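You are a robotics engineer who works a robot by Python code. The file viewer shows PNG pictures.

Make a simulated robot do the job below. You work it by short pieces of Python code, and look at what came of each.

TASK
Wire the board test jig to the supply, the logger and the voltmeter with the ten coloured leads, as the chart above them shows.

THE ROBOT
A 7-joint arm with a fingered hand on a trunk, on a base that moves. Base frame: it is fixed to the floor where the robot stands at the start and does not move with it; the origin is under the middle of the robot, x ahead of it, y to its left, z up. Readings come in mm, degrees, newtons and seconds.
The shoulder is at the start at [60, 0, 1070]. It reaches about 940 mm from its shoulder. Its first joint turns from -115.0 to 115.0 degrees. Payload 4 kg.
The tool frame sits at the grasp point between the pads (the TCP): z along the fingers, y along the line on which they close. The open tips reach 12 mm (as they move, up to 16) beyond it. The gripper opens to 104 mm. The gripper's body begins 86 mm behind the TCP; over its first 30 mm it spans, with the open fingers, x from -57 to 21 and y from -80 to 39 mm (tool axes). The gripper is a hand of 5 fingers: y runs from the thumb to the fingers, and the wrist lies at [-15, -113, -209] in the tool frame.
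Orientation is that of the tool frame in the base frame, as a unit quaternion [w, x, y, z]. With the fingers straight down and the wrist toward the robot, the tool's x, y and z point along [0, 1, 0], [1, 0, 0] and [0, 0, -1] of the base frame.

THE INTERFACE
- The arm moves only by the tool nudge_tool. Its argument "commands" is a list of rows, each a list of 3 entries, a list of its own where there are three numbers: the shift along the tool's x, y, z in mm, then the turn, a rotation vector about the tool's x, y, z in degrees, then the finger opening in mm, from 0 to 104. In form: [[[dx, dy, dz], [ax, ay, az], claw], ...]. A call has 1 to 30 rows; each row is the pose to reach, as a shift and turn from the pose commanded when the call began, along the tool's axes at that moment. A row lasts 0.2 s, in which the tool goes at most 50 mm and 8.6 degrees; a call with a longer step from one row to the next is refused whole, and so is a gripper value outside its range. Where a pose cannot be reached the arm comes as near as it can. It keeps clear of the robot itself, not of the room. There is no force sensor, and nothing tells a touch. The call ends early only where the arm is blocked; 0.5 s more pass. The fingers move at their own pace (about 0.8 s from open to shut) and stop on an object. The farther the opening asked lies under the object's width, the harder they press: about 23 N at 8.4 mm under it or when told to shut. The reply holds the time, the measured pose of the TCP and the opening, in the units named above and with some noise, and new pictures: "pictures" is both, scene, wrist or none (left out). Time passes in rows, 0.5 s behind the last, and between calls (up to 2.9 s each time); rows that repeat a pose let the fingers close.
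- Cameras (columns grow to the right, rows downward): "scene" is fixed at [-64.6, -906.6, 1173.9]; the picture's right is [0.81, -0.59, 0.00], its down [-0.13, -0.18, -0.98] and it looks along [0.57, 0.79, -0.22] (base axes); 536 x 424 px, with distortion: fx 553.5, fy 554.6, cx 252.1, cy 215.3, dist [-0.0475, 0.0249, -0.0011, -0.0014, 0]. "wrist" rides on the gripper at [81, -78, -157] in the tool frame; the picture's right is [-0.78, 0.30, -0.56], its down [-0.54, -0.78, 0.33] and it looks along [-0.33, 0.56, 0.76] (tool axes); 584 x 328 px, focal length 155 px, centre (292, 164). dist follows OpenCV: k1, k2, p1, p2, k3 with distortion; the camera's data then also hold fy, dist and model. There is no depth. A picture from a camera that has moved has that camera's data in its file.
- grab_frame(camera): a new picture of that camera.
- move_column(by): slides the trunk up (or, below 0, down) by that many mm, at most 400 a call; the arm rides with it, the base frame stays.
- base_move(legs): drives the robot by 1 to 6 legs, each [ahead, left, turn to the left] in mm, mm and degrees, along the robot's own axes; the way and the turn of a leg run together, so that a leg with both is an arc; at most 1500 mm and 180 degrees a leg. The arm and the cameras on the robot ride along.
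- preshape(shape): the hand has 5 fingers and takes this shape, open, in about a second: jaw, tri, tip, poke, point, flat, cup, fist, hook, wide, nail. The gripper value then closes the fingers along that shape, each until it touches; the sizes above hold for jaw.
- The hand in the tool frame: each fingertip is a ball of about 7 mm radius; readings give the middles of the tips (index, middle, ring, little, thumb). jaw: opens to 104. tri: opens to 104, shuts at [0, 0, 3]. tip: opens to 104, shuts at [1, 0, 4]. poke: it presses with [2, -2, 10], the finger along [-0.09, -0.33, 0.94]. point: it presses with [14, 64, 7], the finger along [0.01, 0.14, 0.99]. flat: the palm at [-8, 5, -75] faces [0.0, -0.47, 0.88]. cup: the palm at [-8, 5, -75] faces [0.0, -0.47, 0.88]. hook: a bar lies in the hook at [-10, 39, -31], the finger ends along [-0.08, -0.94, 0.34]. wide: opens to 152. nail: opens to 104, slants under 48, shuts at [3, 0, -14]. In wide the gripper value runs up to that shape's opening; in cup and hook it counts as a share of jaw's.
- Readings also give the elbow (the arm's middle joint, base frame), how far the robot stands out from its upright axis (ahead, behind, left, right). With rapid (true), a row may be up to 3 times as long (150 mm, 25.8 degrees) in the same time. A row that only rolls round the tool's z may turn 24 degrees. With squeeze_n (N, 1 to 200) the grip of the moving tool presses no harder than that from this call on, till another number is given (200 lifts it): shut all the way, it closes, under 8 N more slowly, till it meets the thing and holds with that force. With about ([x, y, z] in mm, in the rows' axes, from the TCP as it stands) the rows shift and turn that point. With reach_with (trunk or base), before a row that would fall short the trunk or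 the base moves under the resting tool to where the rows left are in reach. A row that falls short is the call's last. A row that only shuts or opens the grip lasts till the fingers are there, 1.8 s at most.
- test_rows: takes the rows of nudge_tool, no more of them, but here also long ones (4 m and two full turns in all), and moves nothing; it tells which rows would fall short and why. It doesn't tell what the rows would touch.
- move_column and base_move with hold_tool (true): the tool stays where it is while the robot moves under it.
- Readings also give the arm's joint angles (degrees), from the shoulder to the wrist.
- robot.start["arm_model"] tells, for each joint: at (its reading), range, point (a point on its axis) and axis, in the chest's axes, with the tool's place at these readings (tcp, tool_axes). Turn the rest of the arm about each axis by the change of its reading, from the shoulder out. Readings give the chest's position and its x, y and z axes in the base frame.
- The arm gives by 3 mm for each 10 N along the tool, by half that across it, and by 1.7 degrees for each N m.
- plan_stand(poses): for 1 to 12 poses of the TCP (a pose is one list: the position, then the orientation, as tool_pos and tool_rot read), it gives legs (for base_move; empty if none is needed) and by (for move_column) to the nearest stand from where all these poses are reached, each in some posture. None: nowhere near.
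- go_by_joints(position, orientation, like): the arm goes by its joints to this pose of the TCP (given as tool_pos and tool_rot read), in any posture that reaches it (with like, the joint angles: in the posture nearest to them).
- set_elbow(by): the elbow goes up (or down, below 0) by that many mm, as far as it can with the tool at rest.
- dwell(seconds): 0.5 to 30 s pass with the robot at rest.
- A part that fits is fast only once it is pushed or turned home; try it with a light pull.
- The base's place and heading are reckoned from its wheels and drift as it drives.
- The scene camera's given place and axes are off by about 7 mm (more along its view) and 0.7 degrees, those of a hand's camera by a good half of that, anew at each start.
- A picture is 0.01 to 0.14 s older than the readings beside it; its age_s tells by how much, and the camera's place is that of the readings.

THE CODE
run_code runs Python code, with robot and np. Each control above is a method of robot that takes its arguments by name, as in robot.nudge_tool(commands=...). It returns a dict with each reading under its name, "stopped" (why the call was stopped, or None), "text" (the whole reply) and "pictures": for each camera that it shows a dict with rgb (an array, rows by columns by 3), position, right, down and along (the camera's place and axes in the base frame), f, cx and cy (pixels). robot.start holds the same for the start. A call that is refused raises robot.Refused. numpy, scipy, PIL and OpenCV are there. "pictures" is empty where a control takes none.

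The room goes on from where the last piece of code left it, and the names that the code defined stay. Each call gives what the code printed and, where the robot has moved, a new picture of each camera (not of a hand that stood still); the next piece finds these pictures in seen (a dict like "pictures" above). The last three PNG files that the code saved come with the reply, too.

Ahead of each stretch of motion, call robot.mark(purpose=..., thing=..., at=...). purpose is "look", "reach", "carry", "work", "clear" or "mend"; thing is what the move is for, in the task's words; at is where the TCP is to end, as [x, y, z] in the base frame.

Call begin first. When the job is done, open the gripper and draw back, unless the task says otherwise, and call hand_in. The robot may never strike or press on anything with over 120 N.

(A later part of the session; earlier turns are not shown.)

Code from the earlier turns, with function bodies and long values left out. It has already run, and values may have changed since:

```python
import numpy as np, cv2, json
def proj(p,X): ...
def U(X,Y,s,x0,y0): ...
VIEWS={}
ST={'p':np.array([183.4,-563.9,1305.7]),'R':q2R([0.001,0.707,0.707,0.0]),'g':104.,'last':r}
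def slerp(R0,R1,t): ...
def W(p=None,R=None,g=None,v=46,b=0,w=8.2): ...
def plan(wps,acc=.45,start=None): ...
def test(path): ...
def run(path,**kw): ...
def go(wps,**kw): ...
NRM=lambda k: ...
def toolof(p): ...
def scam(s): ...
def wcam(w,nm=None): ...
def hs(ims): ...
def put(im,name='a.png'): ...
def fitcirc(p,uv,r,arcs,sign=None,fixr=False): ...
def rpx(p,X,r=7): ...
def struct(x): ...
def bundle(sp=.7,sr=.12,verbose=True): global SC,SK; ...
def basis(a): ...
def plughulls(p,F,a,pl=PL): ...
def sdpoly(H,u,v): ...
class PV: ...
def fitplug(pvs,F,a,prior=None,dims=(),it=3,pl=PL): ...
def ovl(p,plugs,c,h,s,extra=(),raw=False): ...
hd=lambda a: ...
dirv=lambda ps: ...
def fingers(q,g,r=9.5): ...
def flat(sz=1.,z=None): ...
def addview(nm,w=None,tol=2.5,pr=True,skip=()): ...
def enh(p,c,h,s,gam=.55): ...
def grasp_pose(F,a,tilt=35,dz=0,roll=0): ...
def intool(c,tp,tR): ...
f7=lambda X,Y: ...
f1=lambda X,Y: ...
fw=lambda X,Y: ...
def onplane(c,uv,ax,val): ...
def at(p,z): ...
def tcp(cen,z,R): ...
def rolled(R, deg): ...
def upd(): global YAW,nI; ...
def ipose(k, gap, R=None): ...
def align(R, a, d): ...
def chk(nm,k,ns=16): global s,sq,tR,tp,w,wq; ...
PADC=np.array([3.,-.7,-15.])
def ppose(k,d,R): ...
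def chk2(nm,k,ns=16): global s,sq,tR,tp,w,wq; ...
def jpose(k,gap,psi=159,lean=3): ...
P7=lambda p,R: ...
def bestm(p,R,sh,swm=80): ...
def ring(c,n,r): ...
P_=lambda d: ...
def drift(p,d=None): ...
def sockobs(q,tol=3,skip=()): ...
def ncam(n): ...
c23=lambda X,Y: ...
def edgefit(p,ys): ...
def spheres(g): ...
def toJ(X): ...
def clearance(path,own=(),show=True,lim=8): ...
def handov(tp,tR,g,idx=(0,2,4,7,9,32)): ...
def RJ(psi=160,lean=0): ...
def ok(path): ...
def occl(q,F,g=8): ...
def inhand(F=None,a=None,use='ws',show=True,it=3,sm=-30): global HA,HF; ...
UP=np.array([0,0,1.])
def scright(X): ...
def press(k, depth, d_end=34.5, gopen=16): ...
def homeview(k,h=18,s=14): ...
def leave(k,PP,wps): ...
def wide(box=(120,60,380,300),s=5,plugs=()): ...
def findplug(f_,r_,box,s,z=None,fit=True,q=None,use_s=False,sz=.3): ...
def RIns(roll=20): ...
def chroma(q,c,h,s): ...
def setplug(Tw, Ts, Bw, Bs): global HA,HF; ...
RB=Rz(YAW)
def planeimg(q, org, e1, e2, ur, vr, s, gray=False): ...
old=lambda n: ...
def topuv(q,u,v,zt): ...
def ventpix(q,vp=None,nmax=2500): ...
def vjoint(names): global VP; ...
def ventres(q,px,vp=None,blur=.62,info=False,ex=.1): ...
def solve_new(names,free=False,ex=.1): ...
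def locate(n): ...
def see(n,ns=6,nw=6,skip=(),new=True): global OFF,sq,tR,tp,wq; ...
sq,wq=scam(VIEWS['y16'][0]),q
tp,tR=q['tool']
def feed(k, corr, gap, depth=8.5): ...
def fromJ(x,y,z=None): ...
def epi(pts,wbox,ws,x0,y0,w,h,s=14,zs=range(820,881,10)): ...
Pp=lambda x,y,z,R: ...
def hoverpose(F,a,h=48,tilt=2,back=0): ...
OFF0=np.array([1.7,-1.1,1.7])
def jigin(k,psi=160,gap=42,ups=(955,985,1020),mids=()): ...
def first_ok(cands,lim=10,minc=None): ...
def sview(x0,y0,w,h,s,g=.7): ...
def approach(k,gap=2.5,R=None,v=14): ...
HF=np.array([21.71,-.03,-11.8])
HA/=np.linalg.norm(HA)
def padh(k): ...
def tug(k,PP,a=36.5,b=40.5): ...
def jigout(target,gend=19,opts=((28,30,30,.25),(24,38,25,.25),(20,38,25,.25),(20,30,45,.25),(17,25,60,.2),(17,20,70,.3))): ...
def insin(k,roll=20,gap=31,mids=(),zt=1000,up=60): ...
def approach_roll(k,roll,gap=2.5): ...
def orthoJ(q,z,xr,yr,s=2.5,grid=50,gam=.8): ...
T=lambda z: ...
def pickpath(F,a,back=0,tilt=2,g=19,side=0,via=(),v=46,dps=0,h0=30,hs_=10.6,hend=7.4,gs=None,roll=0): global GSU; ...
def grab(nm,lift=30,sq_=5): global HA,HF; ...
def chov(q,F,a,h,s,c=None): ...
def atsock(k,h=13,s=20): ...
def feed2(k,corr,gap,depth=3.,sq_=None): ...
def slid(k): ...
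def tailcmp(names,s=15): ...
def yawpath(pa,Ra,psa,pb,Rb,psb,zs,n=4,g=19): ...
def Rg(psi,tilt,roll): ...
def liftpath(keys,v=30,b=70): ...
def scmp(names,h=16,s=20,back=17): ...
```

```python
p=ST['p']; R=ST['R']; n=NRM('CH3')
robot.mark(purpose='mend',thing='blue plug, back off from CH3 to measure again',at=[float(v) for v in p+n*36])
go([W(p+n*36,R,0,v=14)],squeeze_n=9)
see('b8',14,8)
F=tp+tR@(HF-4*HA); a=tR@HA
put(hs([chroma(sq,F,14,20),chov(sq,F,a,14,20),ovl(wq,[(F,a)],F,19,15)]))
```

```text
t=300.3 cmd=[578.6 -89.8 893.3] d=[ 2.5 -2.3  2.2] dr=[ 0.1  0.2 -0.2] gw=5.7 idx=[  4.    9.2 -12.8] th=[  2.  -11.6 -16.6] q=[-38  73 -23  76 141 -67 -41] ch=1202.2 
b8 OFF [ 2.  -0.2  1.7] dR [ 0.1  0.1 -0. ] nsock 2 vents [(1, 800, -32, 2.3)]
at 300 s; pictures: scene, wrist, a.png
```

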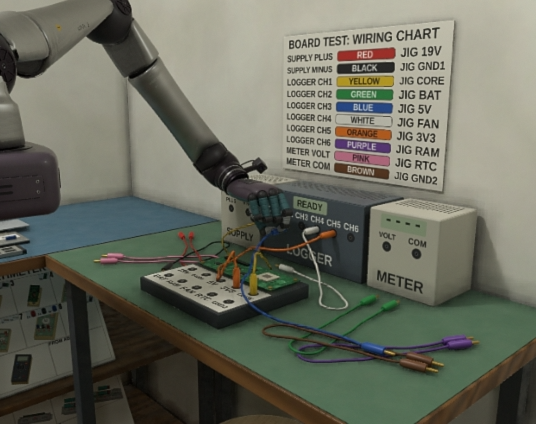

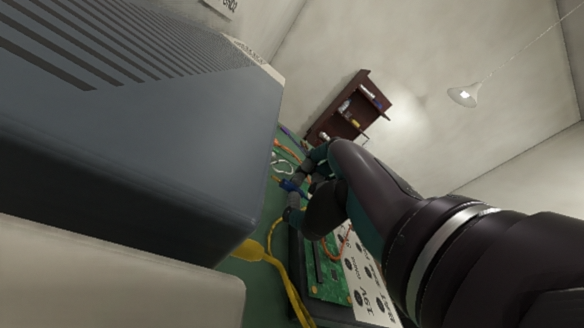

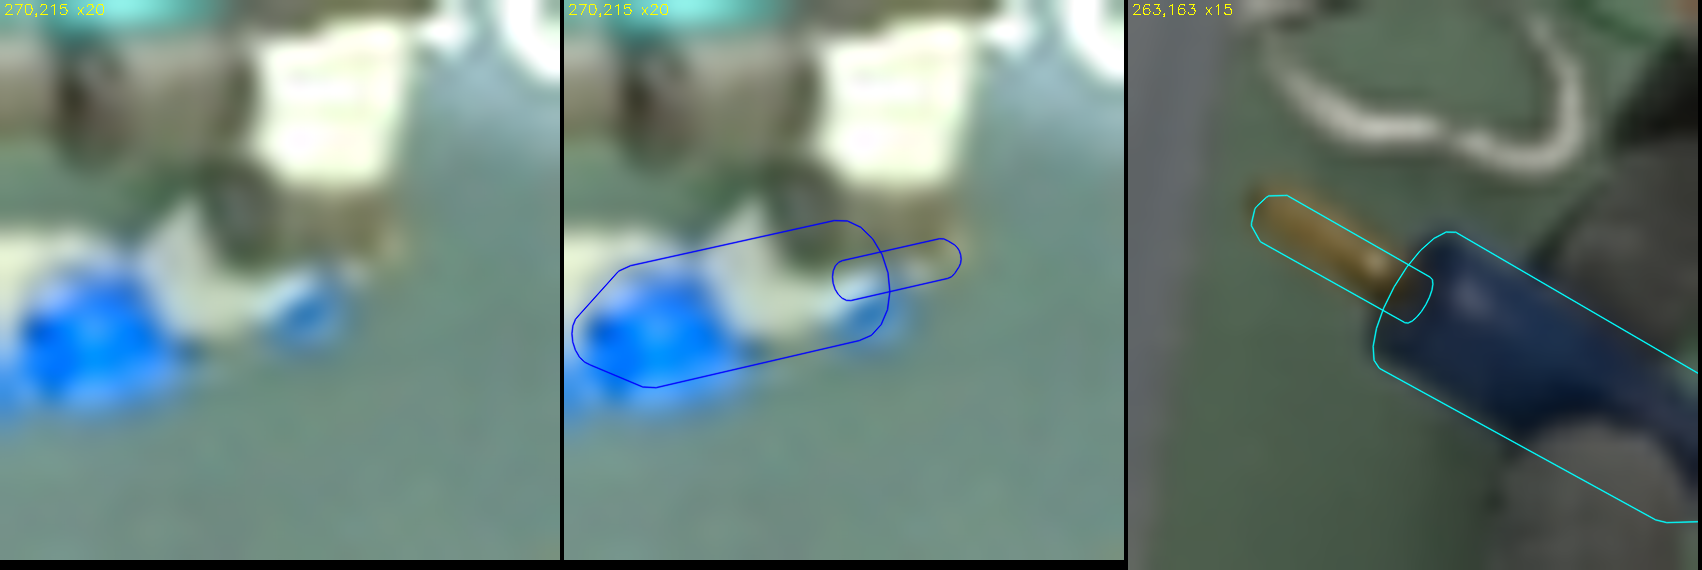

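```python
HFo,HAo=HF.copy(),HA.copy()
o=fitplug([PV(wq,F,a,occl(wq,F),smin=-30)],F,a,lambda F_,a_:np.r_[((tR.T@(F_-tp))[2]+12)/.3,((tR.T@a_)[2]+.05)/.01],it=3); Fw,aw=o[:2]; print(tR.T@(Fw-tp),tR.T@aw,o[4])
Tw=proj(wq,Fw+15*aw)[0]; Bw=proj(wq,Fw-18*aw)[0]
setplug(Tw,U(402,247,20,270,215),Bw,U(90,347,20,270,215))
F=tp+tR@HF; a=tR@HA
put(hs([chroma(sq,F,14,20),chov(sq,F,a,14,20),ovl(wq,[(F,a)],F,19,15)]))
for n in ('b5','b6','b7'):
    tp_,tR_=ncam(n)['tool']; print(n,RB.T@(tp_+tR_@(HF+15*HA)-SK['CH3']-.7*NRM('CH3')))
```

```text
[ 22.52  -0.54 -12.  ] [ 1.   -0.02 -0.05] [7.1]
tip [ 37.36  -0.74 -12.47] HA [ 1.   -0.02 -0.06] at pads [  3.     0.05 -10.53] [[0.02, 0.07], [0.04, -0.02]]
b5 [-9.39 -0.36  0.37]
b6 [ 1.29 -0.09  0.61]
b7 [ 2.12 -0.49  1.02]
at 300 s; pictures: a.png
```

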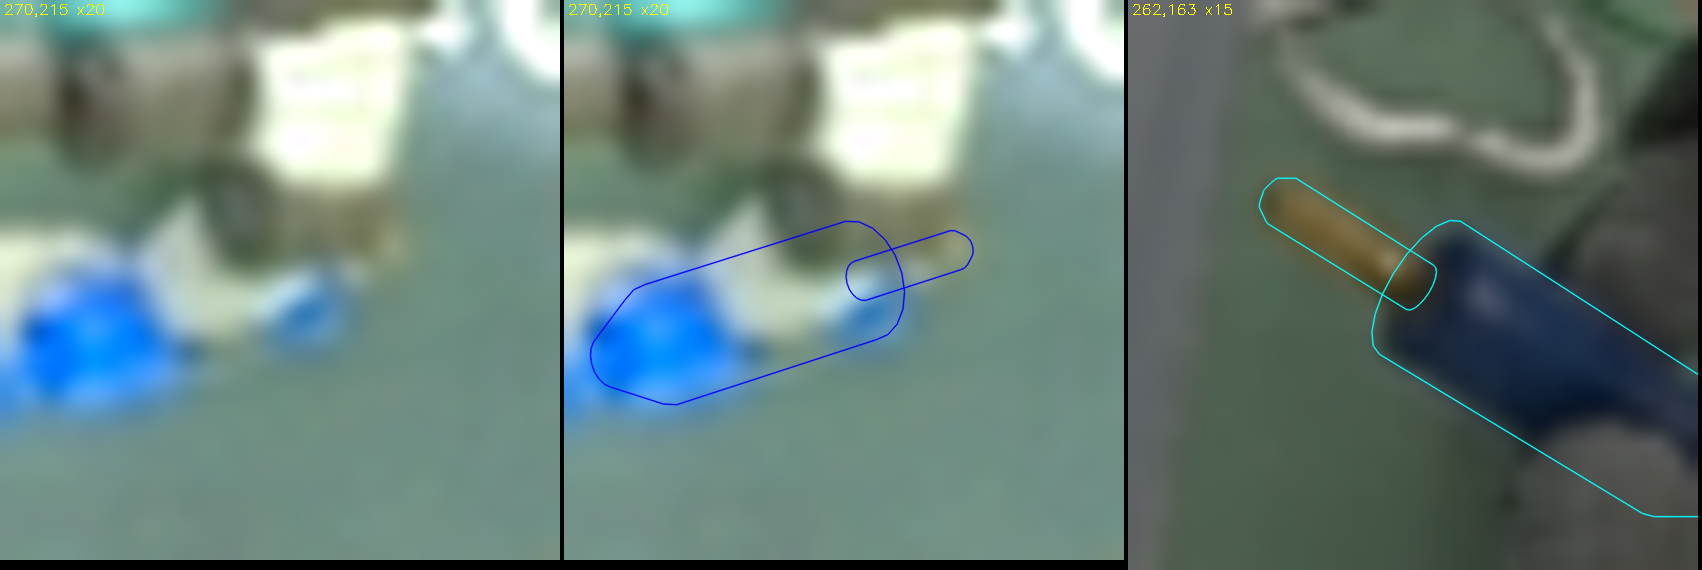

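```python
k='CH3'; R=slerp(ST['R'],align(ST['R'],HA,-NRM(k)),.4); OFF=np.array([1.6,-.6,1.25]); p=ipose(k,2,R)-OFF+[0,0,-.2]
path=plan([W(p+NRM(k)*8,R,0,v=14,b=4),W(p,R,0,v=5)]); clearance([(ipose(k,-9,R)-OFF,R,16.)],lim=12)
robot.mark(purpose='carry',thing='blue plug to logger CH3',at=[float(v) for v in p])
run(path)
see('b9',14,5); atsock(k); put(scmp(['b8','b9'],h=14,s=18),'b.png')
```

```text
1 rows; near: {'instr': (4.8, 0, (13, 24, -66))}
t=301.6 cmd=[608.1 -86.5 892.9] d=[ 1.1 -0.6  1.1] dr=[ 0.2  0.4 -0.4] gw=5.7 idx=[  4.    9.2 -12.8] th=[  2.  -11.6 -16.6] q=[-34  76 -22  67 141 -71 -46] ch=1202.2 
b9 OFF [1.2 0.1 1.3] dR [ 0.1  0.3 -0. ] nsock 0 vents [(1, 800, -30, 4.3)]
tip-mouth [-2.3   0.65 -0.33]
mouth px [325. 252.] tip px [305. 258.]
at 302 s; pictures: scene, wrist, a.png, b.png
```

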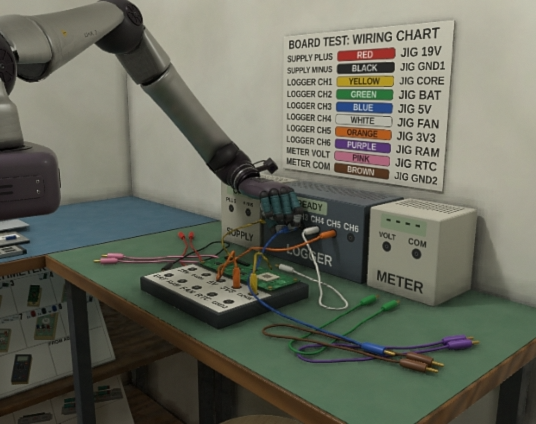

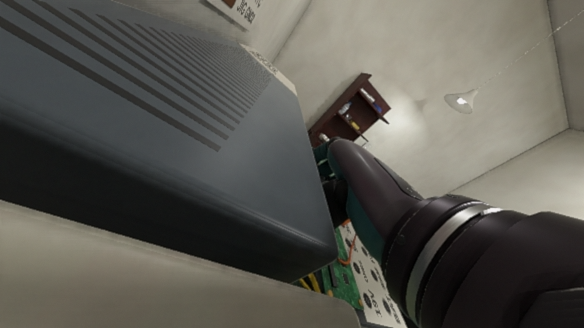

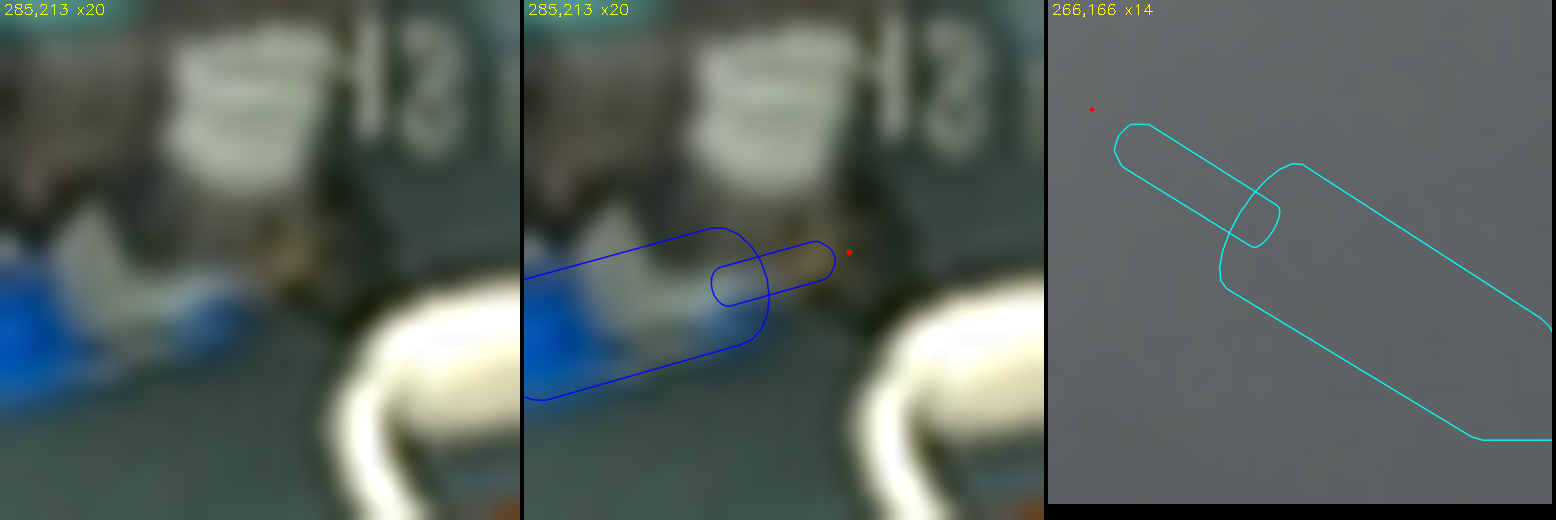

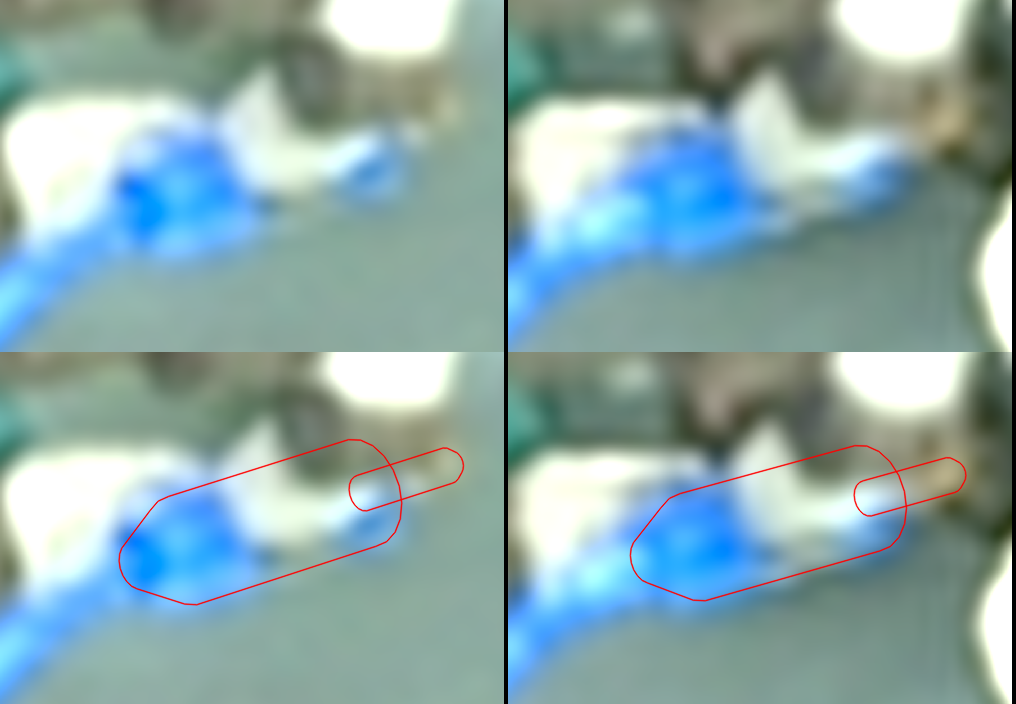

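```python
def wiggle(k,corr,gap,depth=5.,r=.9,sq_=None):
    n=NRM(k); R=ST['R']; p0=ST['p']+RB@np.array(corr,float)-n*gap
    e1=RB@[0,1,0]; e2=np.cross(n,e1)
    robot.mark(purpose='work',thing='plug into %s'%k,at=[float(v) for v in p0-n*15])
    rows=[(p0-n*.3,R,0.)]+[(p0-n*d+r*(np.cos(t)*e1+np.sin(t)*e2),R,0.) for d,t in zip((1.6,2.1,2.6,3.1,3.6),np.radians((180,270,0,90,180)))]+[(p0-n*depth,R,0.)]
    run(rows,**({} if sq_ is None else dict(squeeze_n=sq_)))
wiggle('CH3',(0,-.4,.2),2.3,5.2,sq_=10)
see('b10',14,4); print(RB.T@(tp+tR@(HF+15*HA)-SK['CH3']-.7*NRM('CH3')))
put(scmp(['b9','b10'],h=14,s=22))
```

```text
t=303.2 cmd=[615.6 -86.2 893.1] d=[ 0.4 -1.8  1.1] dr=[ 0.2  0.4 -0.3] gw=5.7 idx=[  4.    9.2 -12.8] th=[  2.  -11.6 -16.6] q=[-34  77 -22  65 141 -72 -47] ch=1202.2 
b10 OFF [ 0.9 -0.5  1. ] dR [ 0.2  0.3 -0.1] nsock 1 vents [(1, 800, -29, 4.6)]
[ 4.92 -0.36 -0.44]
at 303 s; pictures: scene, wrist, a.png
```

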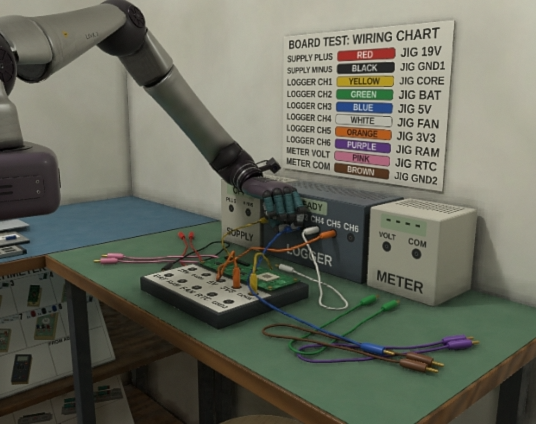

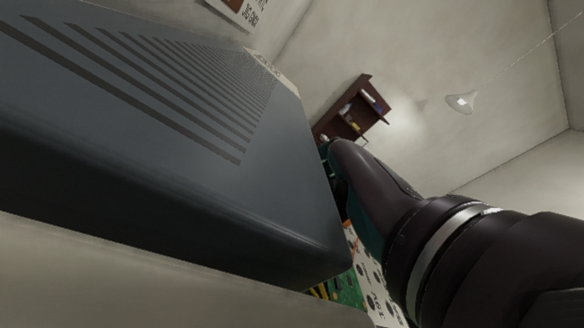

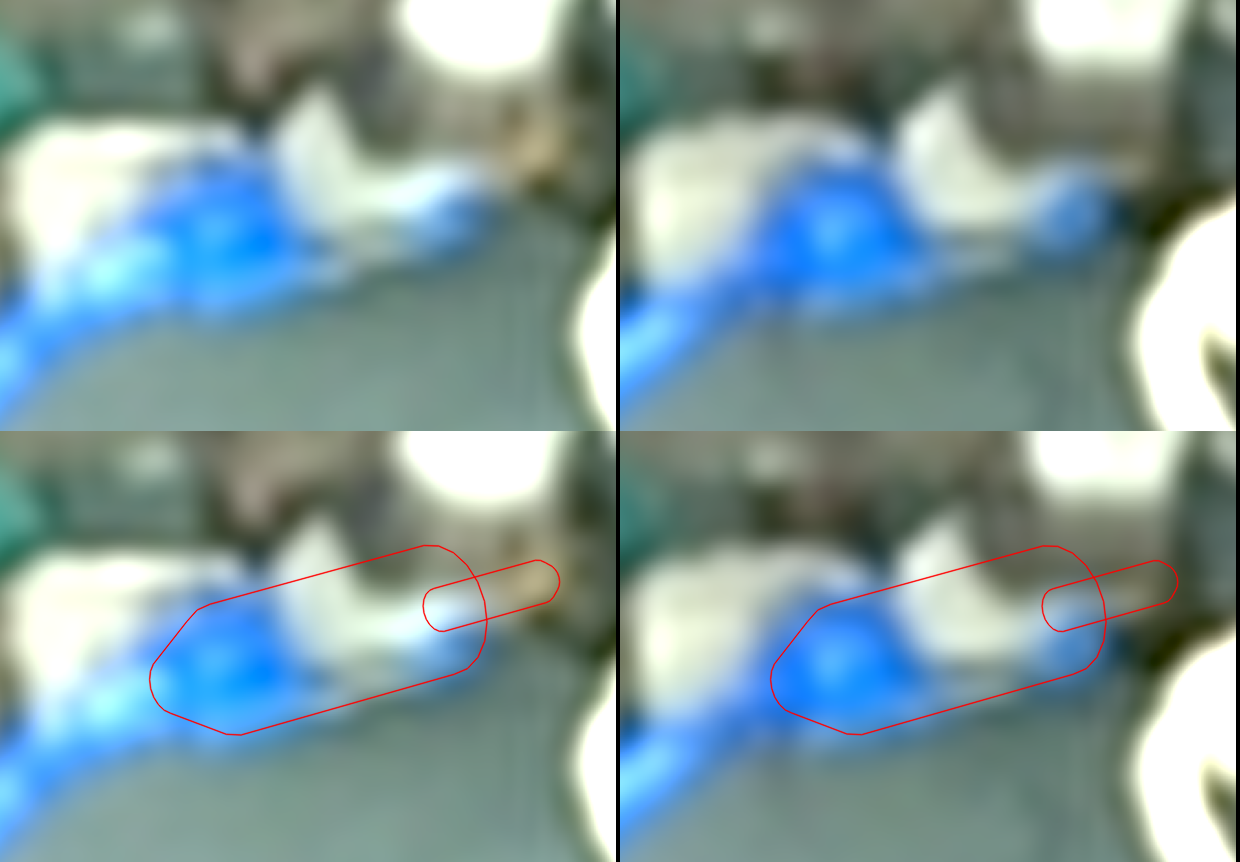

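```python
def finish(k,dnow,d_end,dfeed=8.8):
    n=NRM(k); run([(ST['p']-n*(dfeed-dnow),ST['R'],0.)]*2)
    robot.mark(purpose='work',thing='plug into %s, press home'%k,at=[float(v) for v in ST['p']+n*6])
    return press(k,dfeed,d_end=d_end)
PP=finish('CH3',4.9,33.3)
see('b11',8,4)
pad=tp+tR@PADC; print('pads from mouth',(pad-SK['CH3'])@NRM('CH3')-.7,padh('CH3'))
put(hs([homeview('CH3'),chroma(sq,SK['CH3']+15*NRM('CH3'),18,14)])); put(sview(330,310,130,80,10),'b.png')
```

```text
t=304.2 cmd=[619.5 -85.8 893.1] d=[ 0.9 -0.9 -0.1] dr=[ 0.2  0.3 -0.2] gw=5.2 idx=[  3.2   8.7 -13. ] th=[  1.6 -12.3 -16.1] q=[-34  78 -23  64 142 -72 -48] ch=1204.3 
t=308.5 cmd=[612.  -89.1 890.2] d=[-4.6 -3.9  1.1] dr=[ 0.2  0.4 -0.6] gw=0.0 idx=[  4.6   1.4 -13.3] th=[  1.9  -6.7 -15.6] q=[-34  77 -22  67 142 -71 -46] ch=1204.2 
b11 OFF [-2.9 -2.4  1.2] dR [ 0.1  0.3 -0.2] nsock 0 vents [(1, 800, -32, 4.6)]
pads from mouth 37.265919798205886 39.0
at 309 s; pictures: scene, wrist, a.png, b.png
```

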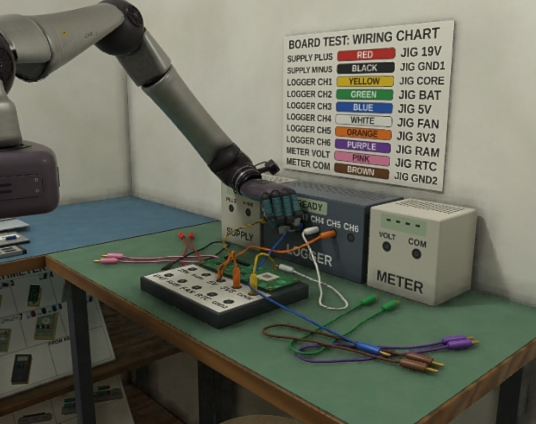

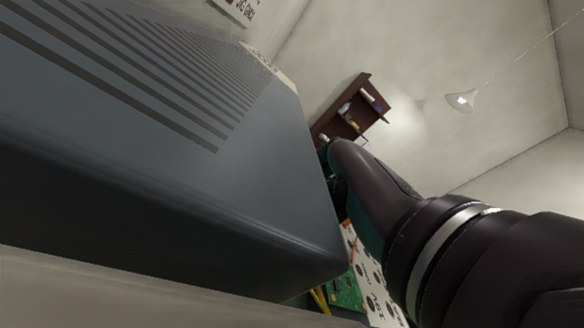

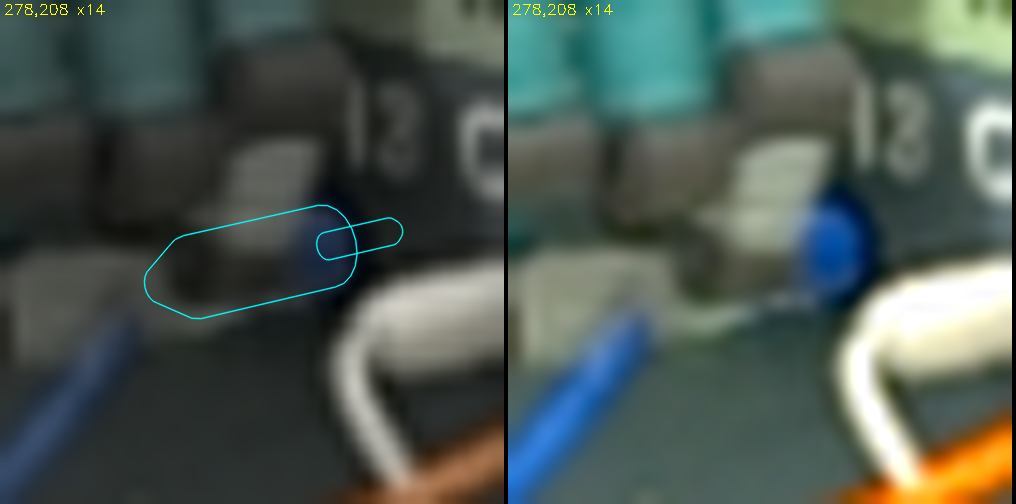

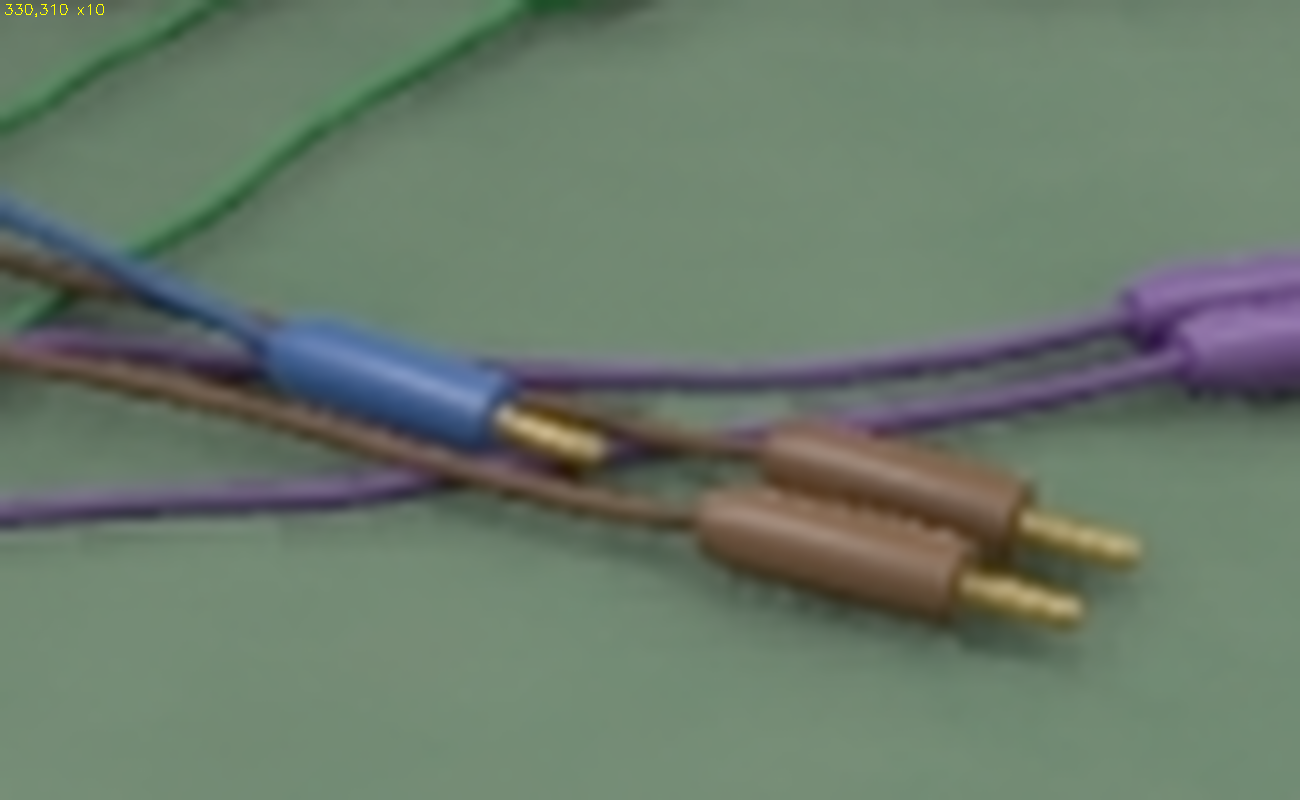

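```python
print([j['range'] for j in robot.start['arm_model']['joints']] if isinstance(robot.start['arm_model'],dict) and 'joints' in robot.start['arm_model'] else robot.start['arm_model'])
Fb,ab=findplug((500,412),(262,345),(330,310),10,z=829,q=sq,sz=1.); print(toJ(Fb))
```

```text
{'at': [44.59, 10.08, -49.44, 99.96, 45.36, 80.39, -104.6], 'range': [[-112.0, 112.0], [-18.0, 155.0], [-147.0, 147.0], [2.0, 152.0], [-164.0, 164.0], [-115.0, 115.0], [-172.0, 172.0]], 'point': [[59.8, 0.3, -99.9], [59.8, 0.3, 0.1], [72.8, -12.5, 103.5], [103.3, -42.5, 344.8], [92.4, -149.4, 313.2], [69.1, -376.6, 246.0], [111.3, -376.6, 190.2]], 'axis': [[0.0002, -0.0003, -1.0], [0.702, 0.7122, -0.0001], [0.1244, -0.1225, 0.9846], [0.9892, -0.062, -0.1327], [-0.0977, -0.9544, -0.282], [0.7728, -0.2513, 0.5828], [0.602, -0.0006, -0.7985]], 'slides': [False, False, False, False, False, False, False], 'tcp': [182.6, -361.8, 36.8], 'tool_axes': [[-0.0003, 1.0, -0.001], [1.0, 0.0003, 0.0003], [0.0003, -0.001, -1.0]]}
F [ 475.55 -446.79  828.98] hd -72.6 az -0.002 [11.4]
[  14.03 -328.26  -17.07]
at 309 s; pictures: none, as the robot has not moved
```

```python
p0,R0=ST['p'],ST['R']; n=NRM('CH3'); p1=p0-R0[:,2]*26+n*10+UP*8
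ph,Rh=hoverpose(Fb,ab,h=45)
wl=[W(p1,R0,20,v=25,b=14),W(at(p1+(ph-p1)*.4,965),slerp(R0,Rh,.45),19,b=80),W(ph+UP*30,slerp(R0,Rh,.97),19,b=25),W(ph,Rh,19)]
Rj=RJ(160); pj=ipose('5V',42,Rj)-OFF0
def keys2w(keys,v=34,b=70): return [W(Pp(x,y,z,Rg(*o)),Rg(*o),0,v=v,b=b) for (x,y,z),o in keys]
A=keys2w([((30,-270,980),(-105,0,0)),((70,-190,1170),(-150,-15,0)),((70,-80,1080),(-185,-55,0))])+[W(pj+UP*25,Rj,0,b=15),W(pj,Rj,0)]
B=keys2w([((30,-270,980),(-35,0,0)),((70,-190,1170),(45,0,25)),((70,-80,1080),(125,-45,10))])+[W(pj+UP*25,Rj,0,b=15),W(pj,Rj,0)]
st=dict(p=p0,R=R0,g=20.)
for nm,w in (('hover',[]),('A',A),('B',B)):
    path=plan(wl+w,start=st); print(nm,len(path),test(path)[:330])
```

```text
hover 14 every row is in reach
fingertips at the last pose, as now bent (base frame): [[467.0, -430.0, 864.0], [466.0, -416.0, 909.0], [463.0, -399.0, 915.0], [460.0, -387.0, 920.0], [474.0, -425.0, 866.0]]
A 35 every row is in reach
fingertips at the last pose, as now bent (base frame): [[427.0, -119.0, 921.0], [384.0, -107.0, 934.0], [377.0, -106.0, 951.0], [372.0, -105.0, 963.0], [422.0, -126.0, 924.0]]
B 45 every row is in reach
fingertips at the last pose, as now bent (base frame): [[427.0, -119.0, 921.0], [384.0, -107.0, 934.0], [377.0, -106.0, 951.0], [372.0, -105.0, 963.0], [422.0, -126.0, 924.0]]
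at 309 s; pictures: scene, wrist
```

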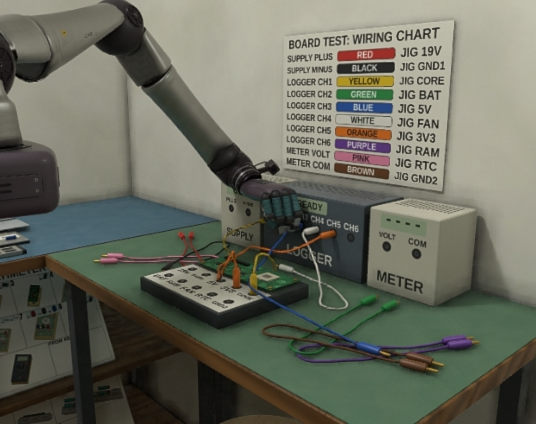

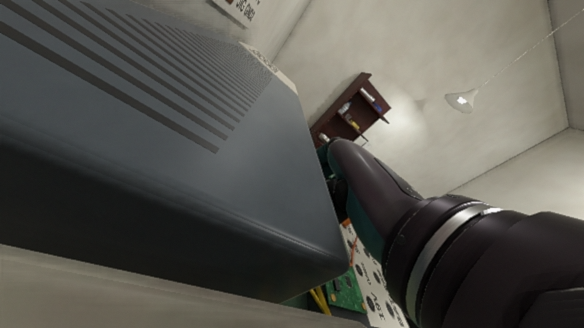

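```python
R=ST['R']; run([(PP(32),R,0.)],squeeze_n=20); print(padh('CH3'))
tug('CH3',PP,37.5,42)
p0=ST['p']; p1=p0-R0[:,2]*26+n*8+UP*8; wl[0]=W(p1,R0,20,v=25,b=14)
path=[(p0,R0,20.)]+plan(wl,start=dict(p=p0,R=R0,g=20.)); clearance(path[1:],lim=12)
robot.mark(purpose='reach',thing='blue lead, second plug',at=[float(v) for v in ph])
run(path,squeeze_n=200)
see('b12',8,6)
put(hs([ovl(wq,[(Fb,ab)],Fb-10*ab,36,10),ovl(sq,[(Fb,ab)],Fb-10*ab,36,10)]),'a.png'); put(hs([sview(190,200,150,120,7),homeview('CH3',18,16)]),'b.png'); put(orthoJ(wq,850,(-110,200),(-140,140),3.5),'c.png')
```

```text
t=309.5 cmd=[613.3 -88.9 890.2] d=[-3.9 -2.7  2. ] dr=[ 0.2  0.3 -0.5] gw=0.0 idx=[  4.6   1.4 -13.3] th=[  1.9  -6.7 -15.6] q=[-34  77 -22  66 142 -71 -47] ch=1203.7 
36.9
t=310.5 cmd=[603.3 -89.9 890.2] d=[ 2.1 -1.7  2.2] dr=[ 0.1  0.3 -0.3] gw=0.0 idx=[  4.6   1.4 -13.3] th=[ -0.1  -9.2 -15. ] q=[-34  76 -22  68 141 -70 -46] ch=1204.1 
pads after pull 40.9
14 rows; near: {'CH3': (11.6, 0, (3, -19, -15))}
t=315.5 cmd=[ 466.8 -424.8  848.6] d=[-1.5 -0.1  0.4] dr=[-0.1  0.5 -0.4] gw=19.9 idx=[  3.1  16.3 -13.9] th=[  2.2 -17.9 -15.3] q=[ 33  72  10  65 143 -76 -25] ch=1201.7 
b12 OFF [-0.3 -1.5  0.6] dR [-0.1  0.5 -0.1] nsock 0 vents []
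at 315 s; pictures: scene, wrist, a.png, b.png, c.png
```

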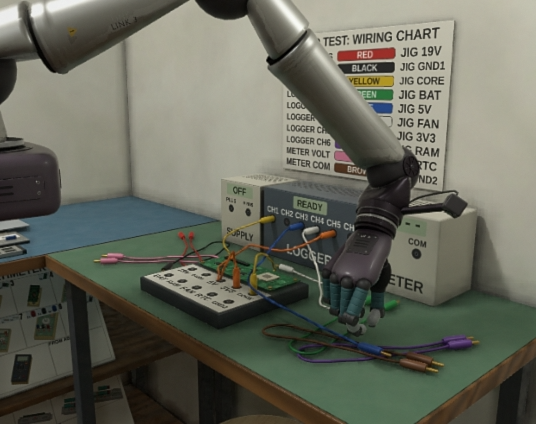

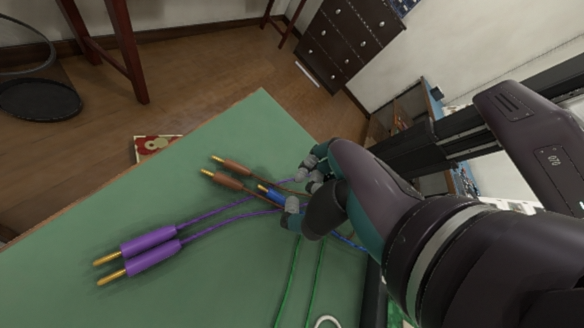

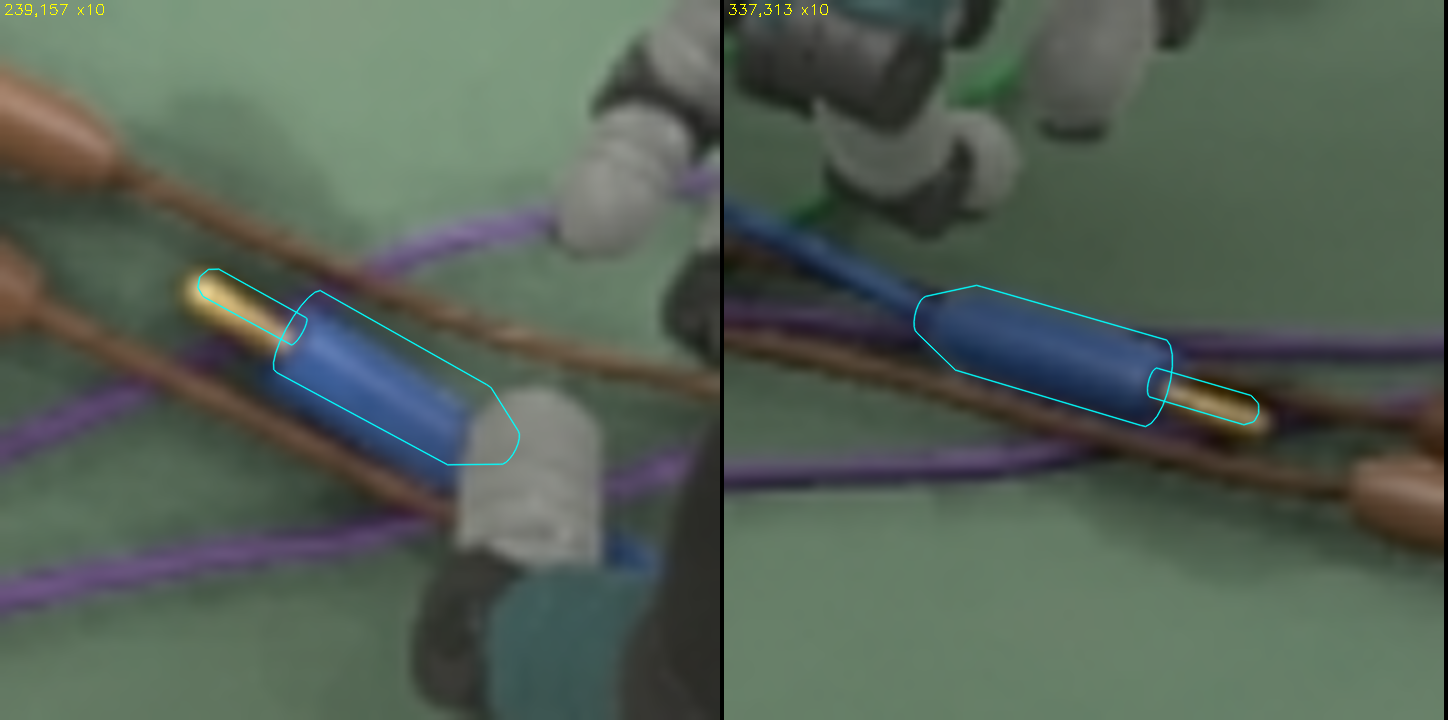

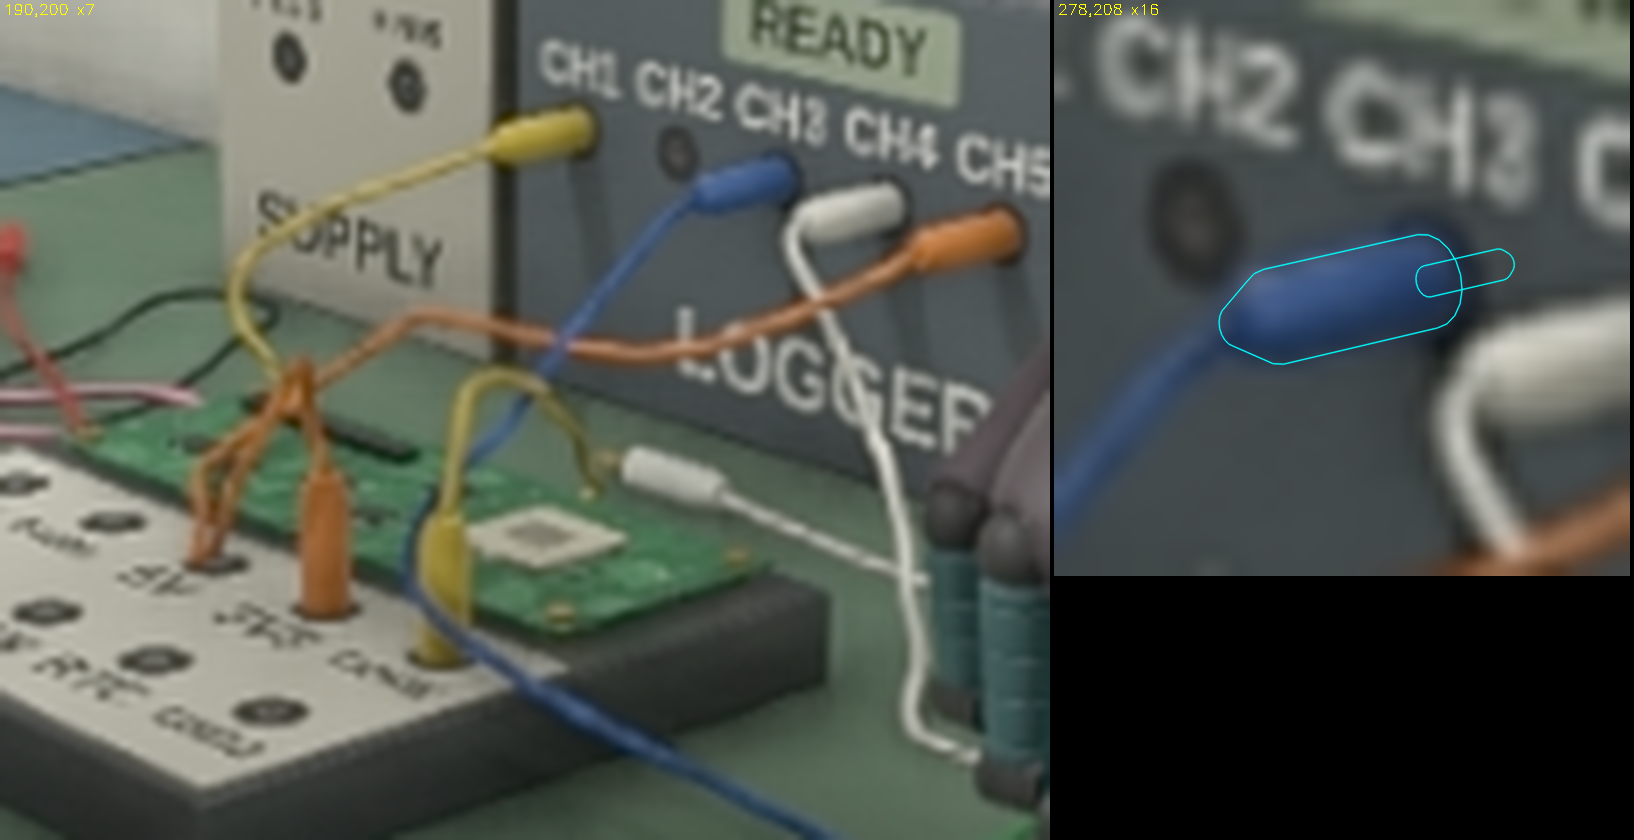

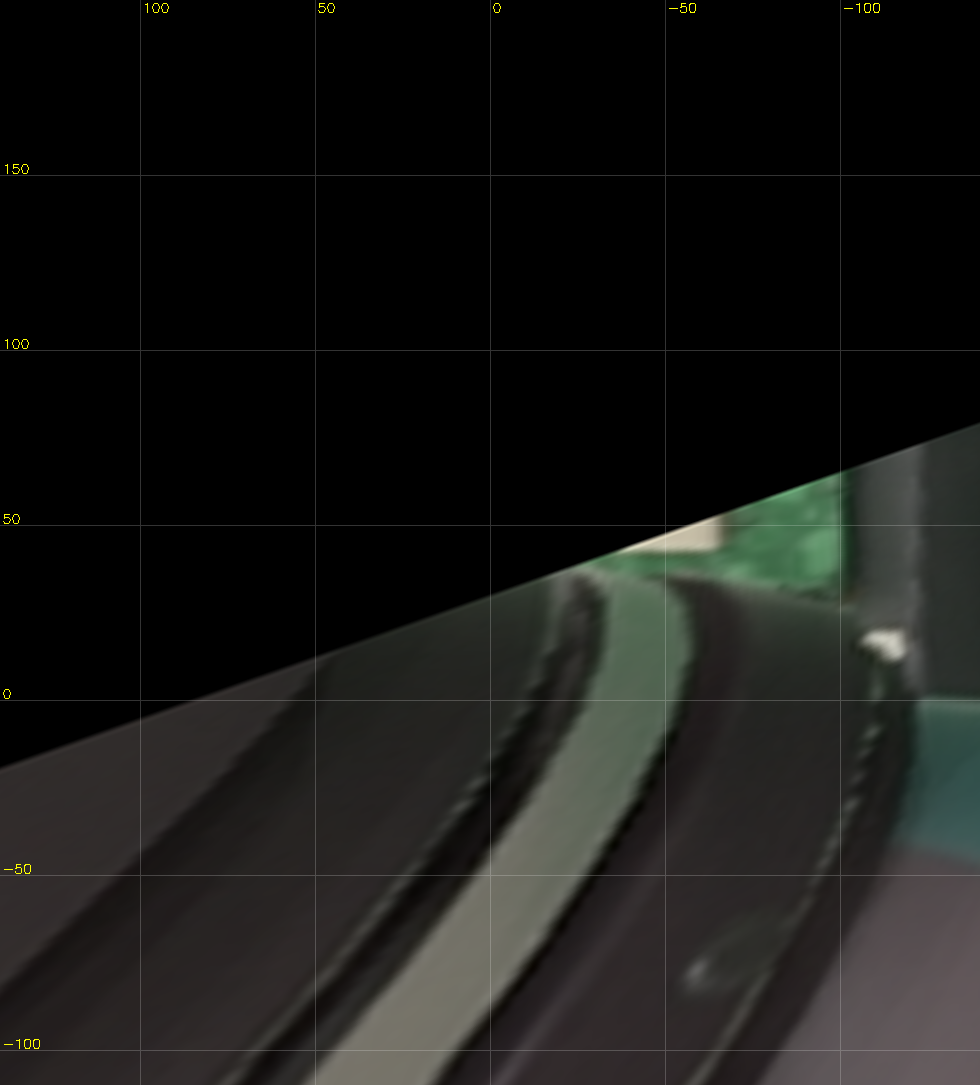

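```python
wq_,sq_=wq,sq
wq=ncam('b8'); sq=scam(VIEWS['b8'][0])
put(hs([wide((300,200,400,328),7),sview(200,235,80,70,12)]),'a.png')
wq,sq=wq_,sq_
put(wide((250,160,400,300),7),'b.png')
```

```text
at 315 s; pictures: a.png, b.png
```

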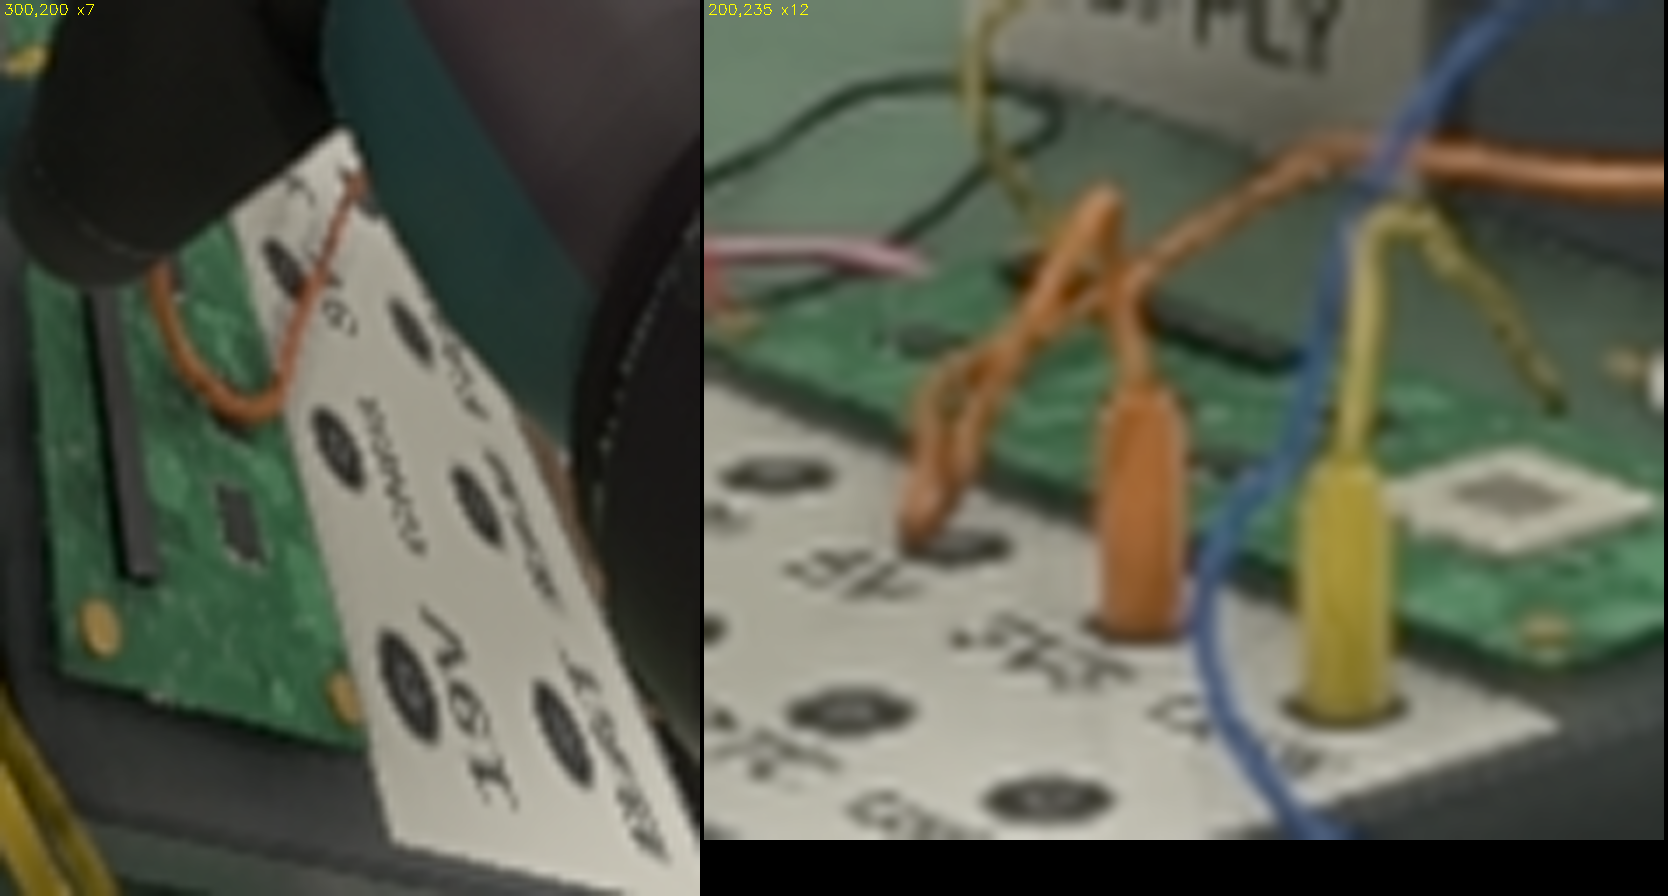

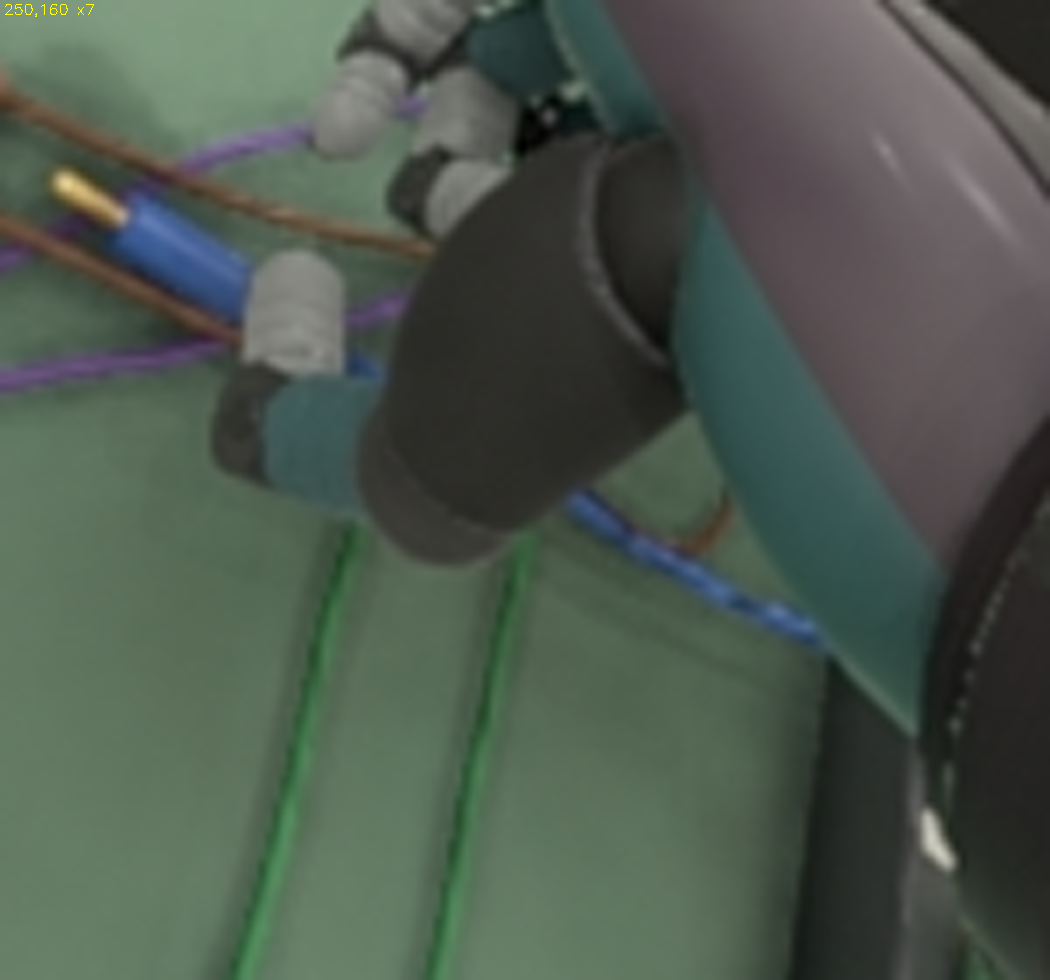

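```python
wq_,sq_=wq,sq
wq=ncam('b8'); sq=scam(VIEWS['b8'][0])
put(epi([(355,180),(315,290),(280,400),(230,410),(160,280)],(300,200),7,205,240,60,55,16,zs=range(845,911,5)),'a.png')
wq,sq=wq_,sq_
put(epi([(575,500),(700,572),(815,637)],(250,160),7,240,280,150,80,9,zs=range(820,871,5)),'b.png')
```

```text
(355, 180) [[-95.0, -78.0], [-64.0, -56.0], [-27.0, -30.0], [10.0, -4.0]]
(315, 290) [[-47.0, -21.0], [-20.0, -4.0], [12.0, 16.0], [43.0, 35.0]]
(280, 400) [[-15.0, 19.0], [9.0, 33.0], [37.0, 48.0], [65.0, 63.0]]
(230, 410) [[7.0, 28.0], [29.0, 40.0], [55.0, 55.0], [80.0, 69.0]]
(160, 280) [[24.0, 0.0], [44.0, 15.0], [68.0, 32.0], [92.0, 50.0]]
(575, 500) [[-5.0, -205.0], [5.0, -220.0], [17.0, -237.0], [28.0, -254.0]]
(700, 572) [[-12.0, -164.0], [-2.0, -183.0], [11.0, -204.0], [23.0, -225.0]]
(815, 637) [[-20.0, -123.0], [-9.0, -145.0], [4.0, -171.0], [17.0, -196.0]]
at 315 s; pictures: a.png, b.png
```

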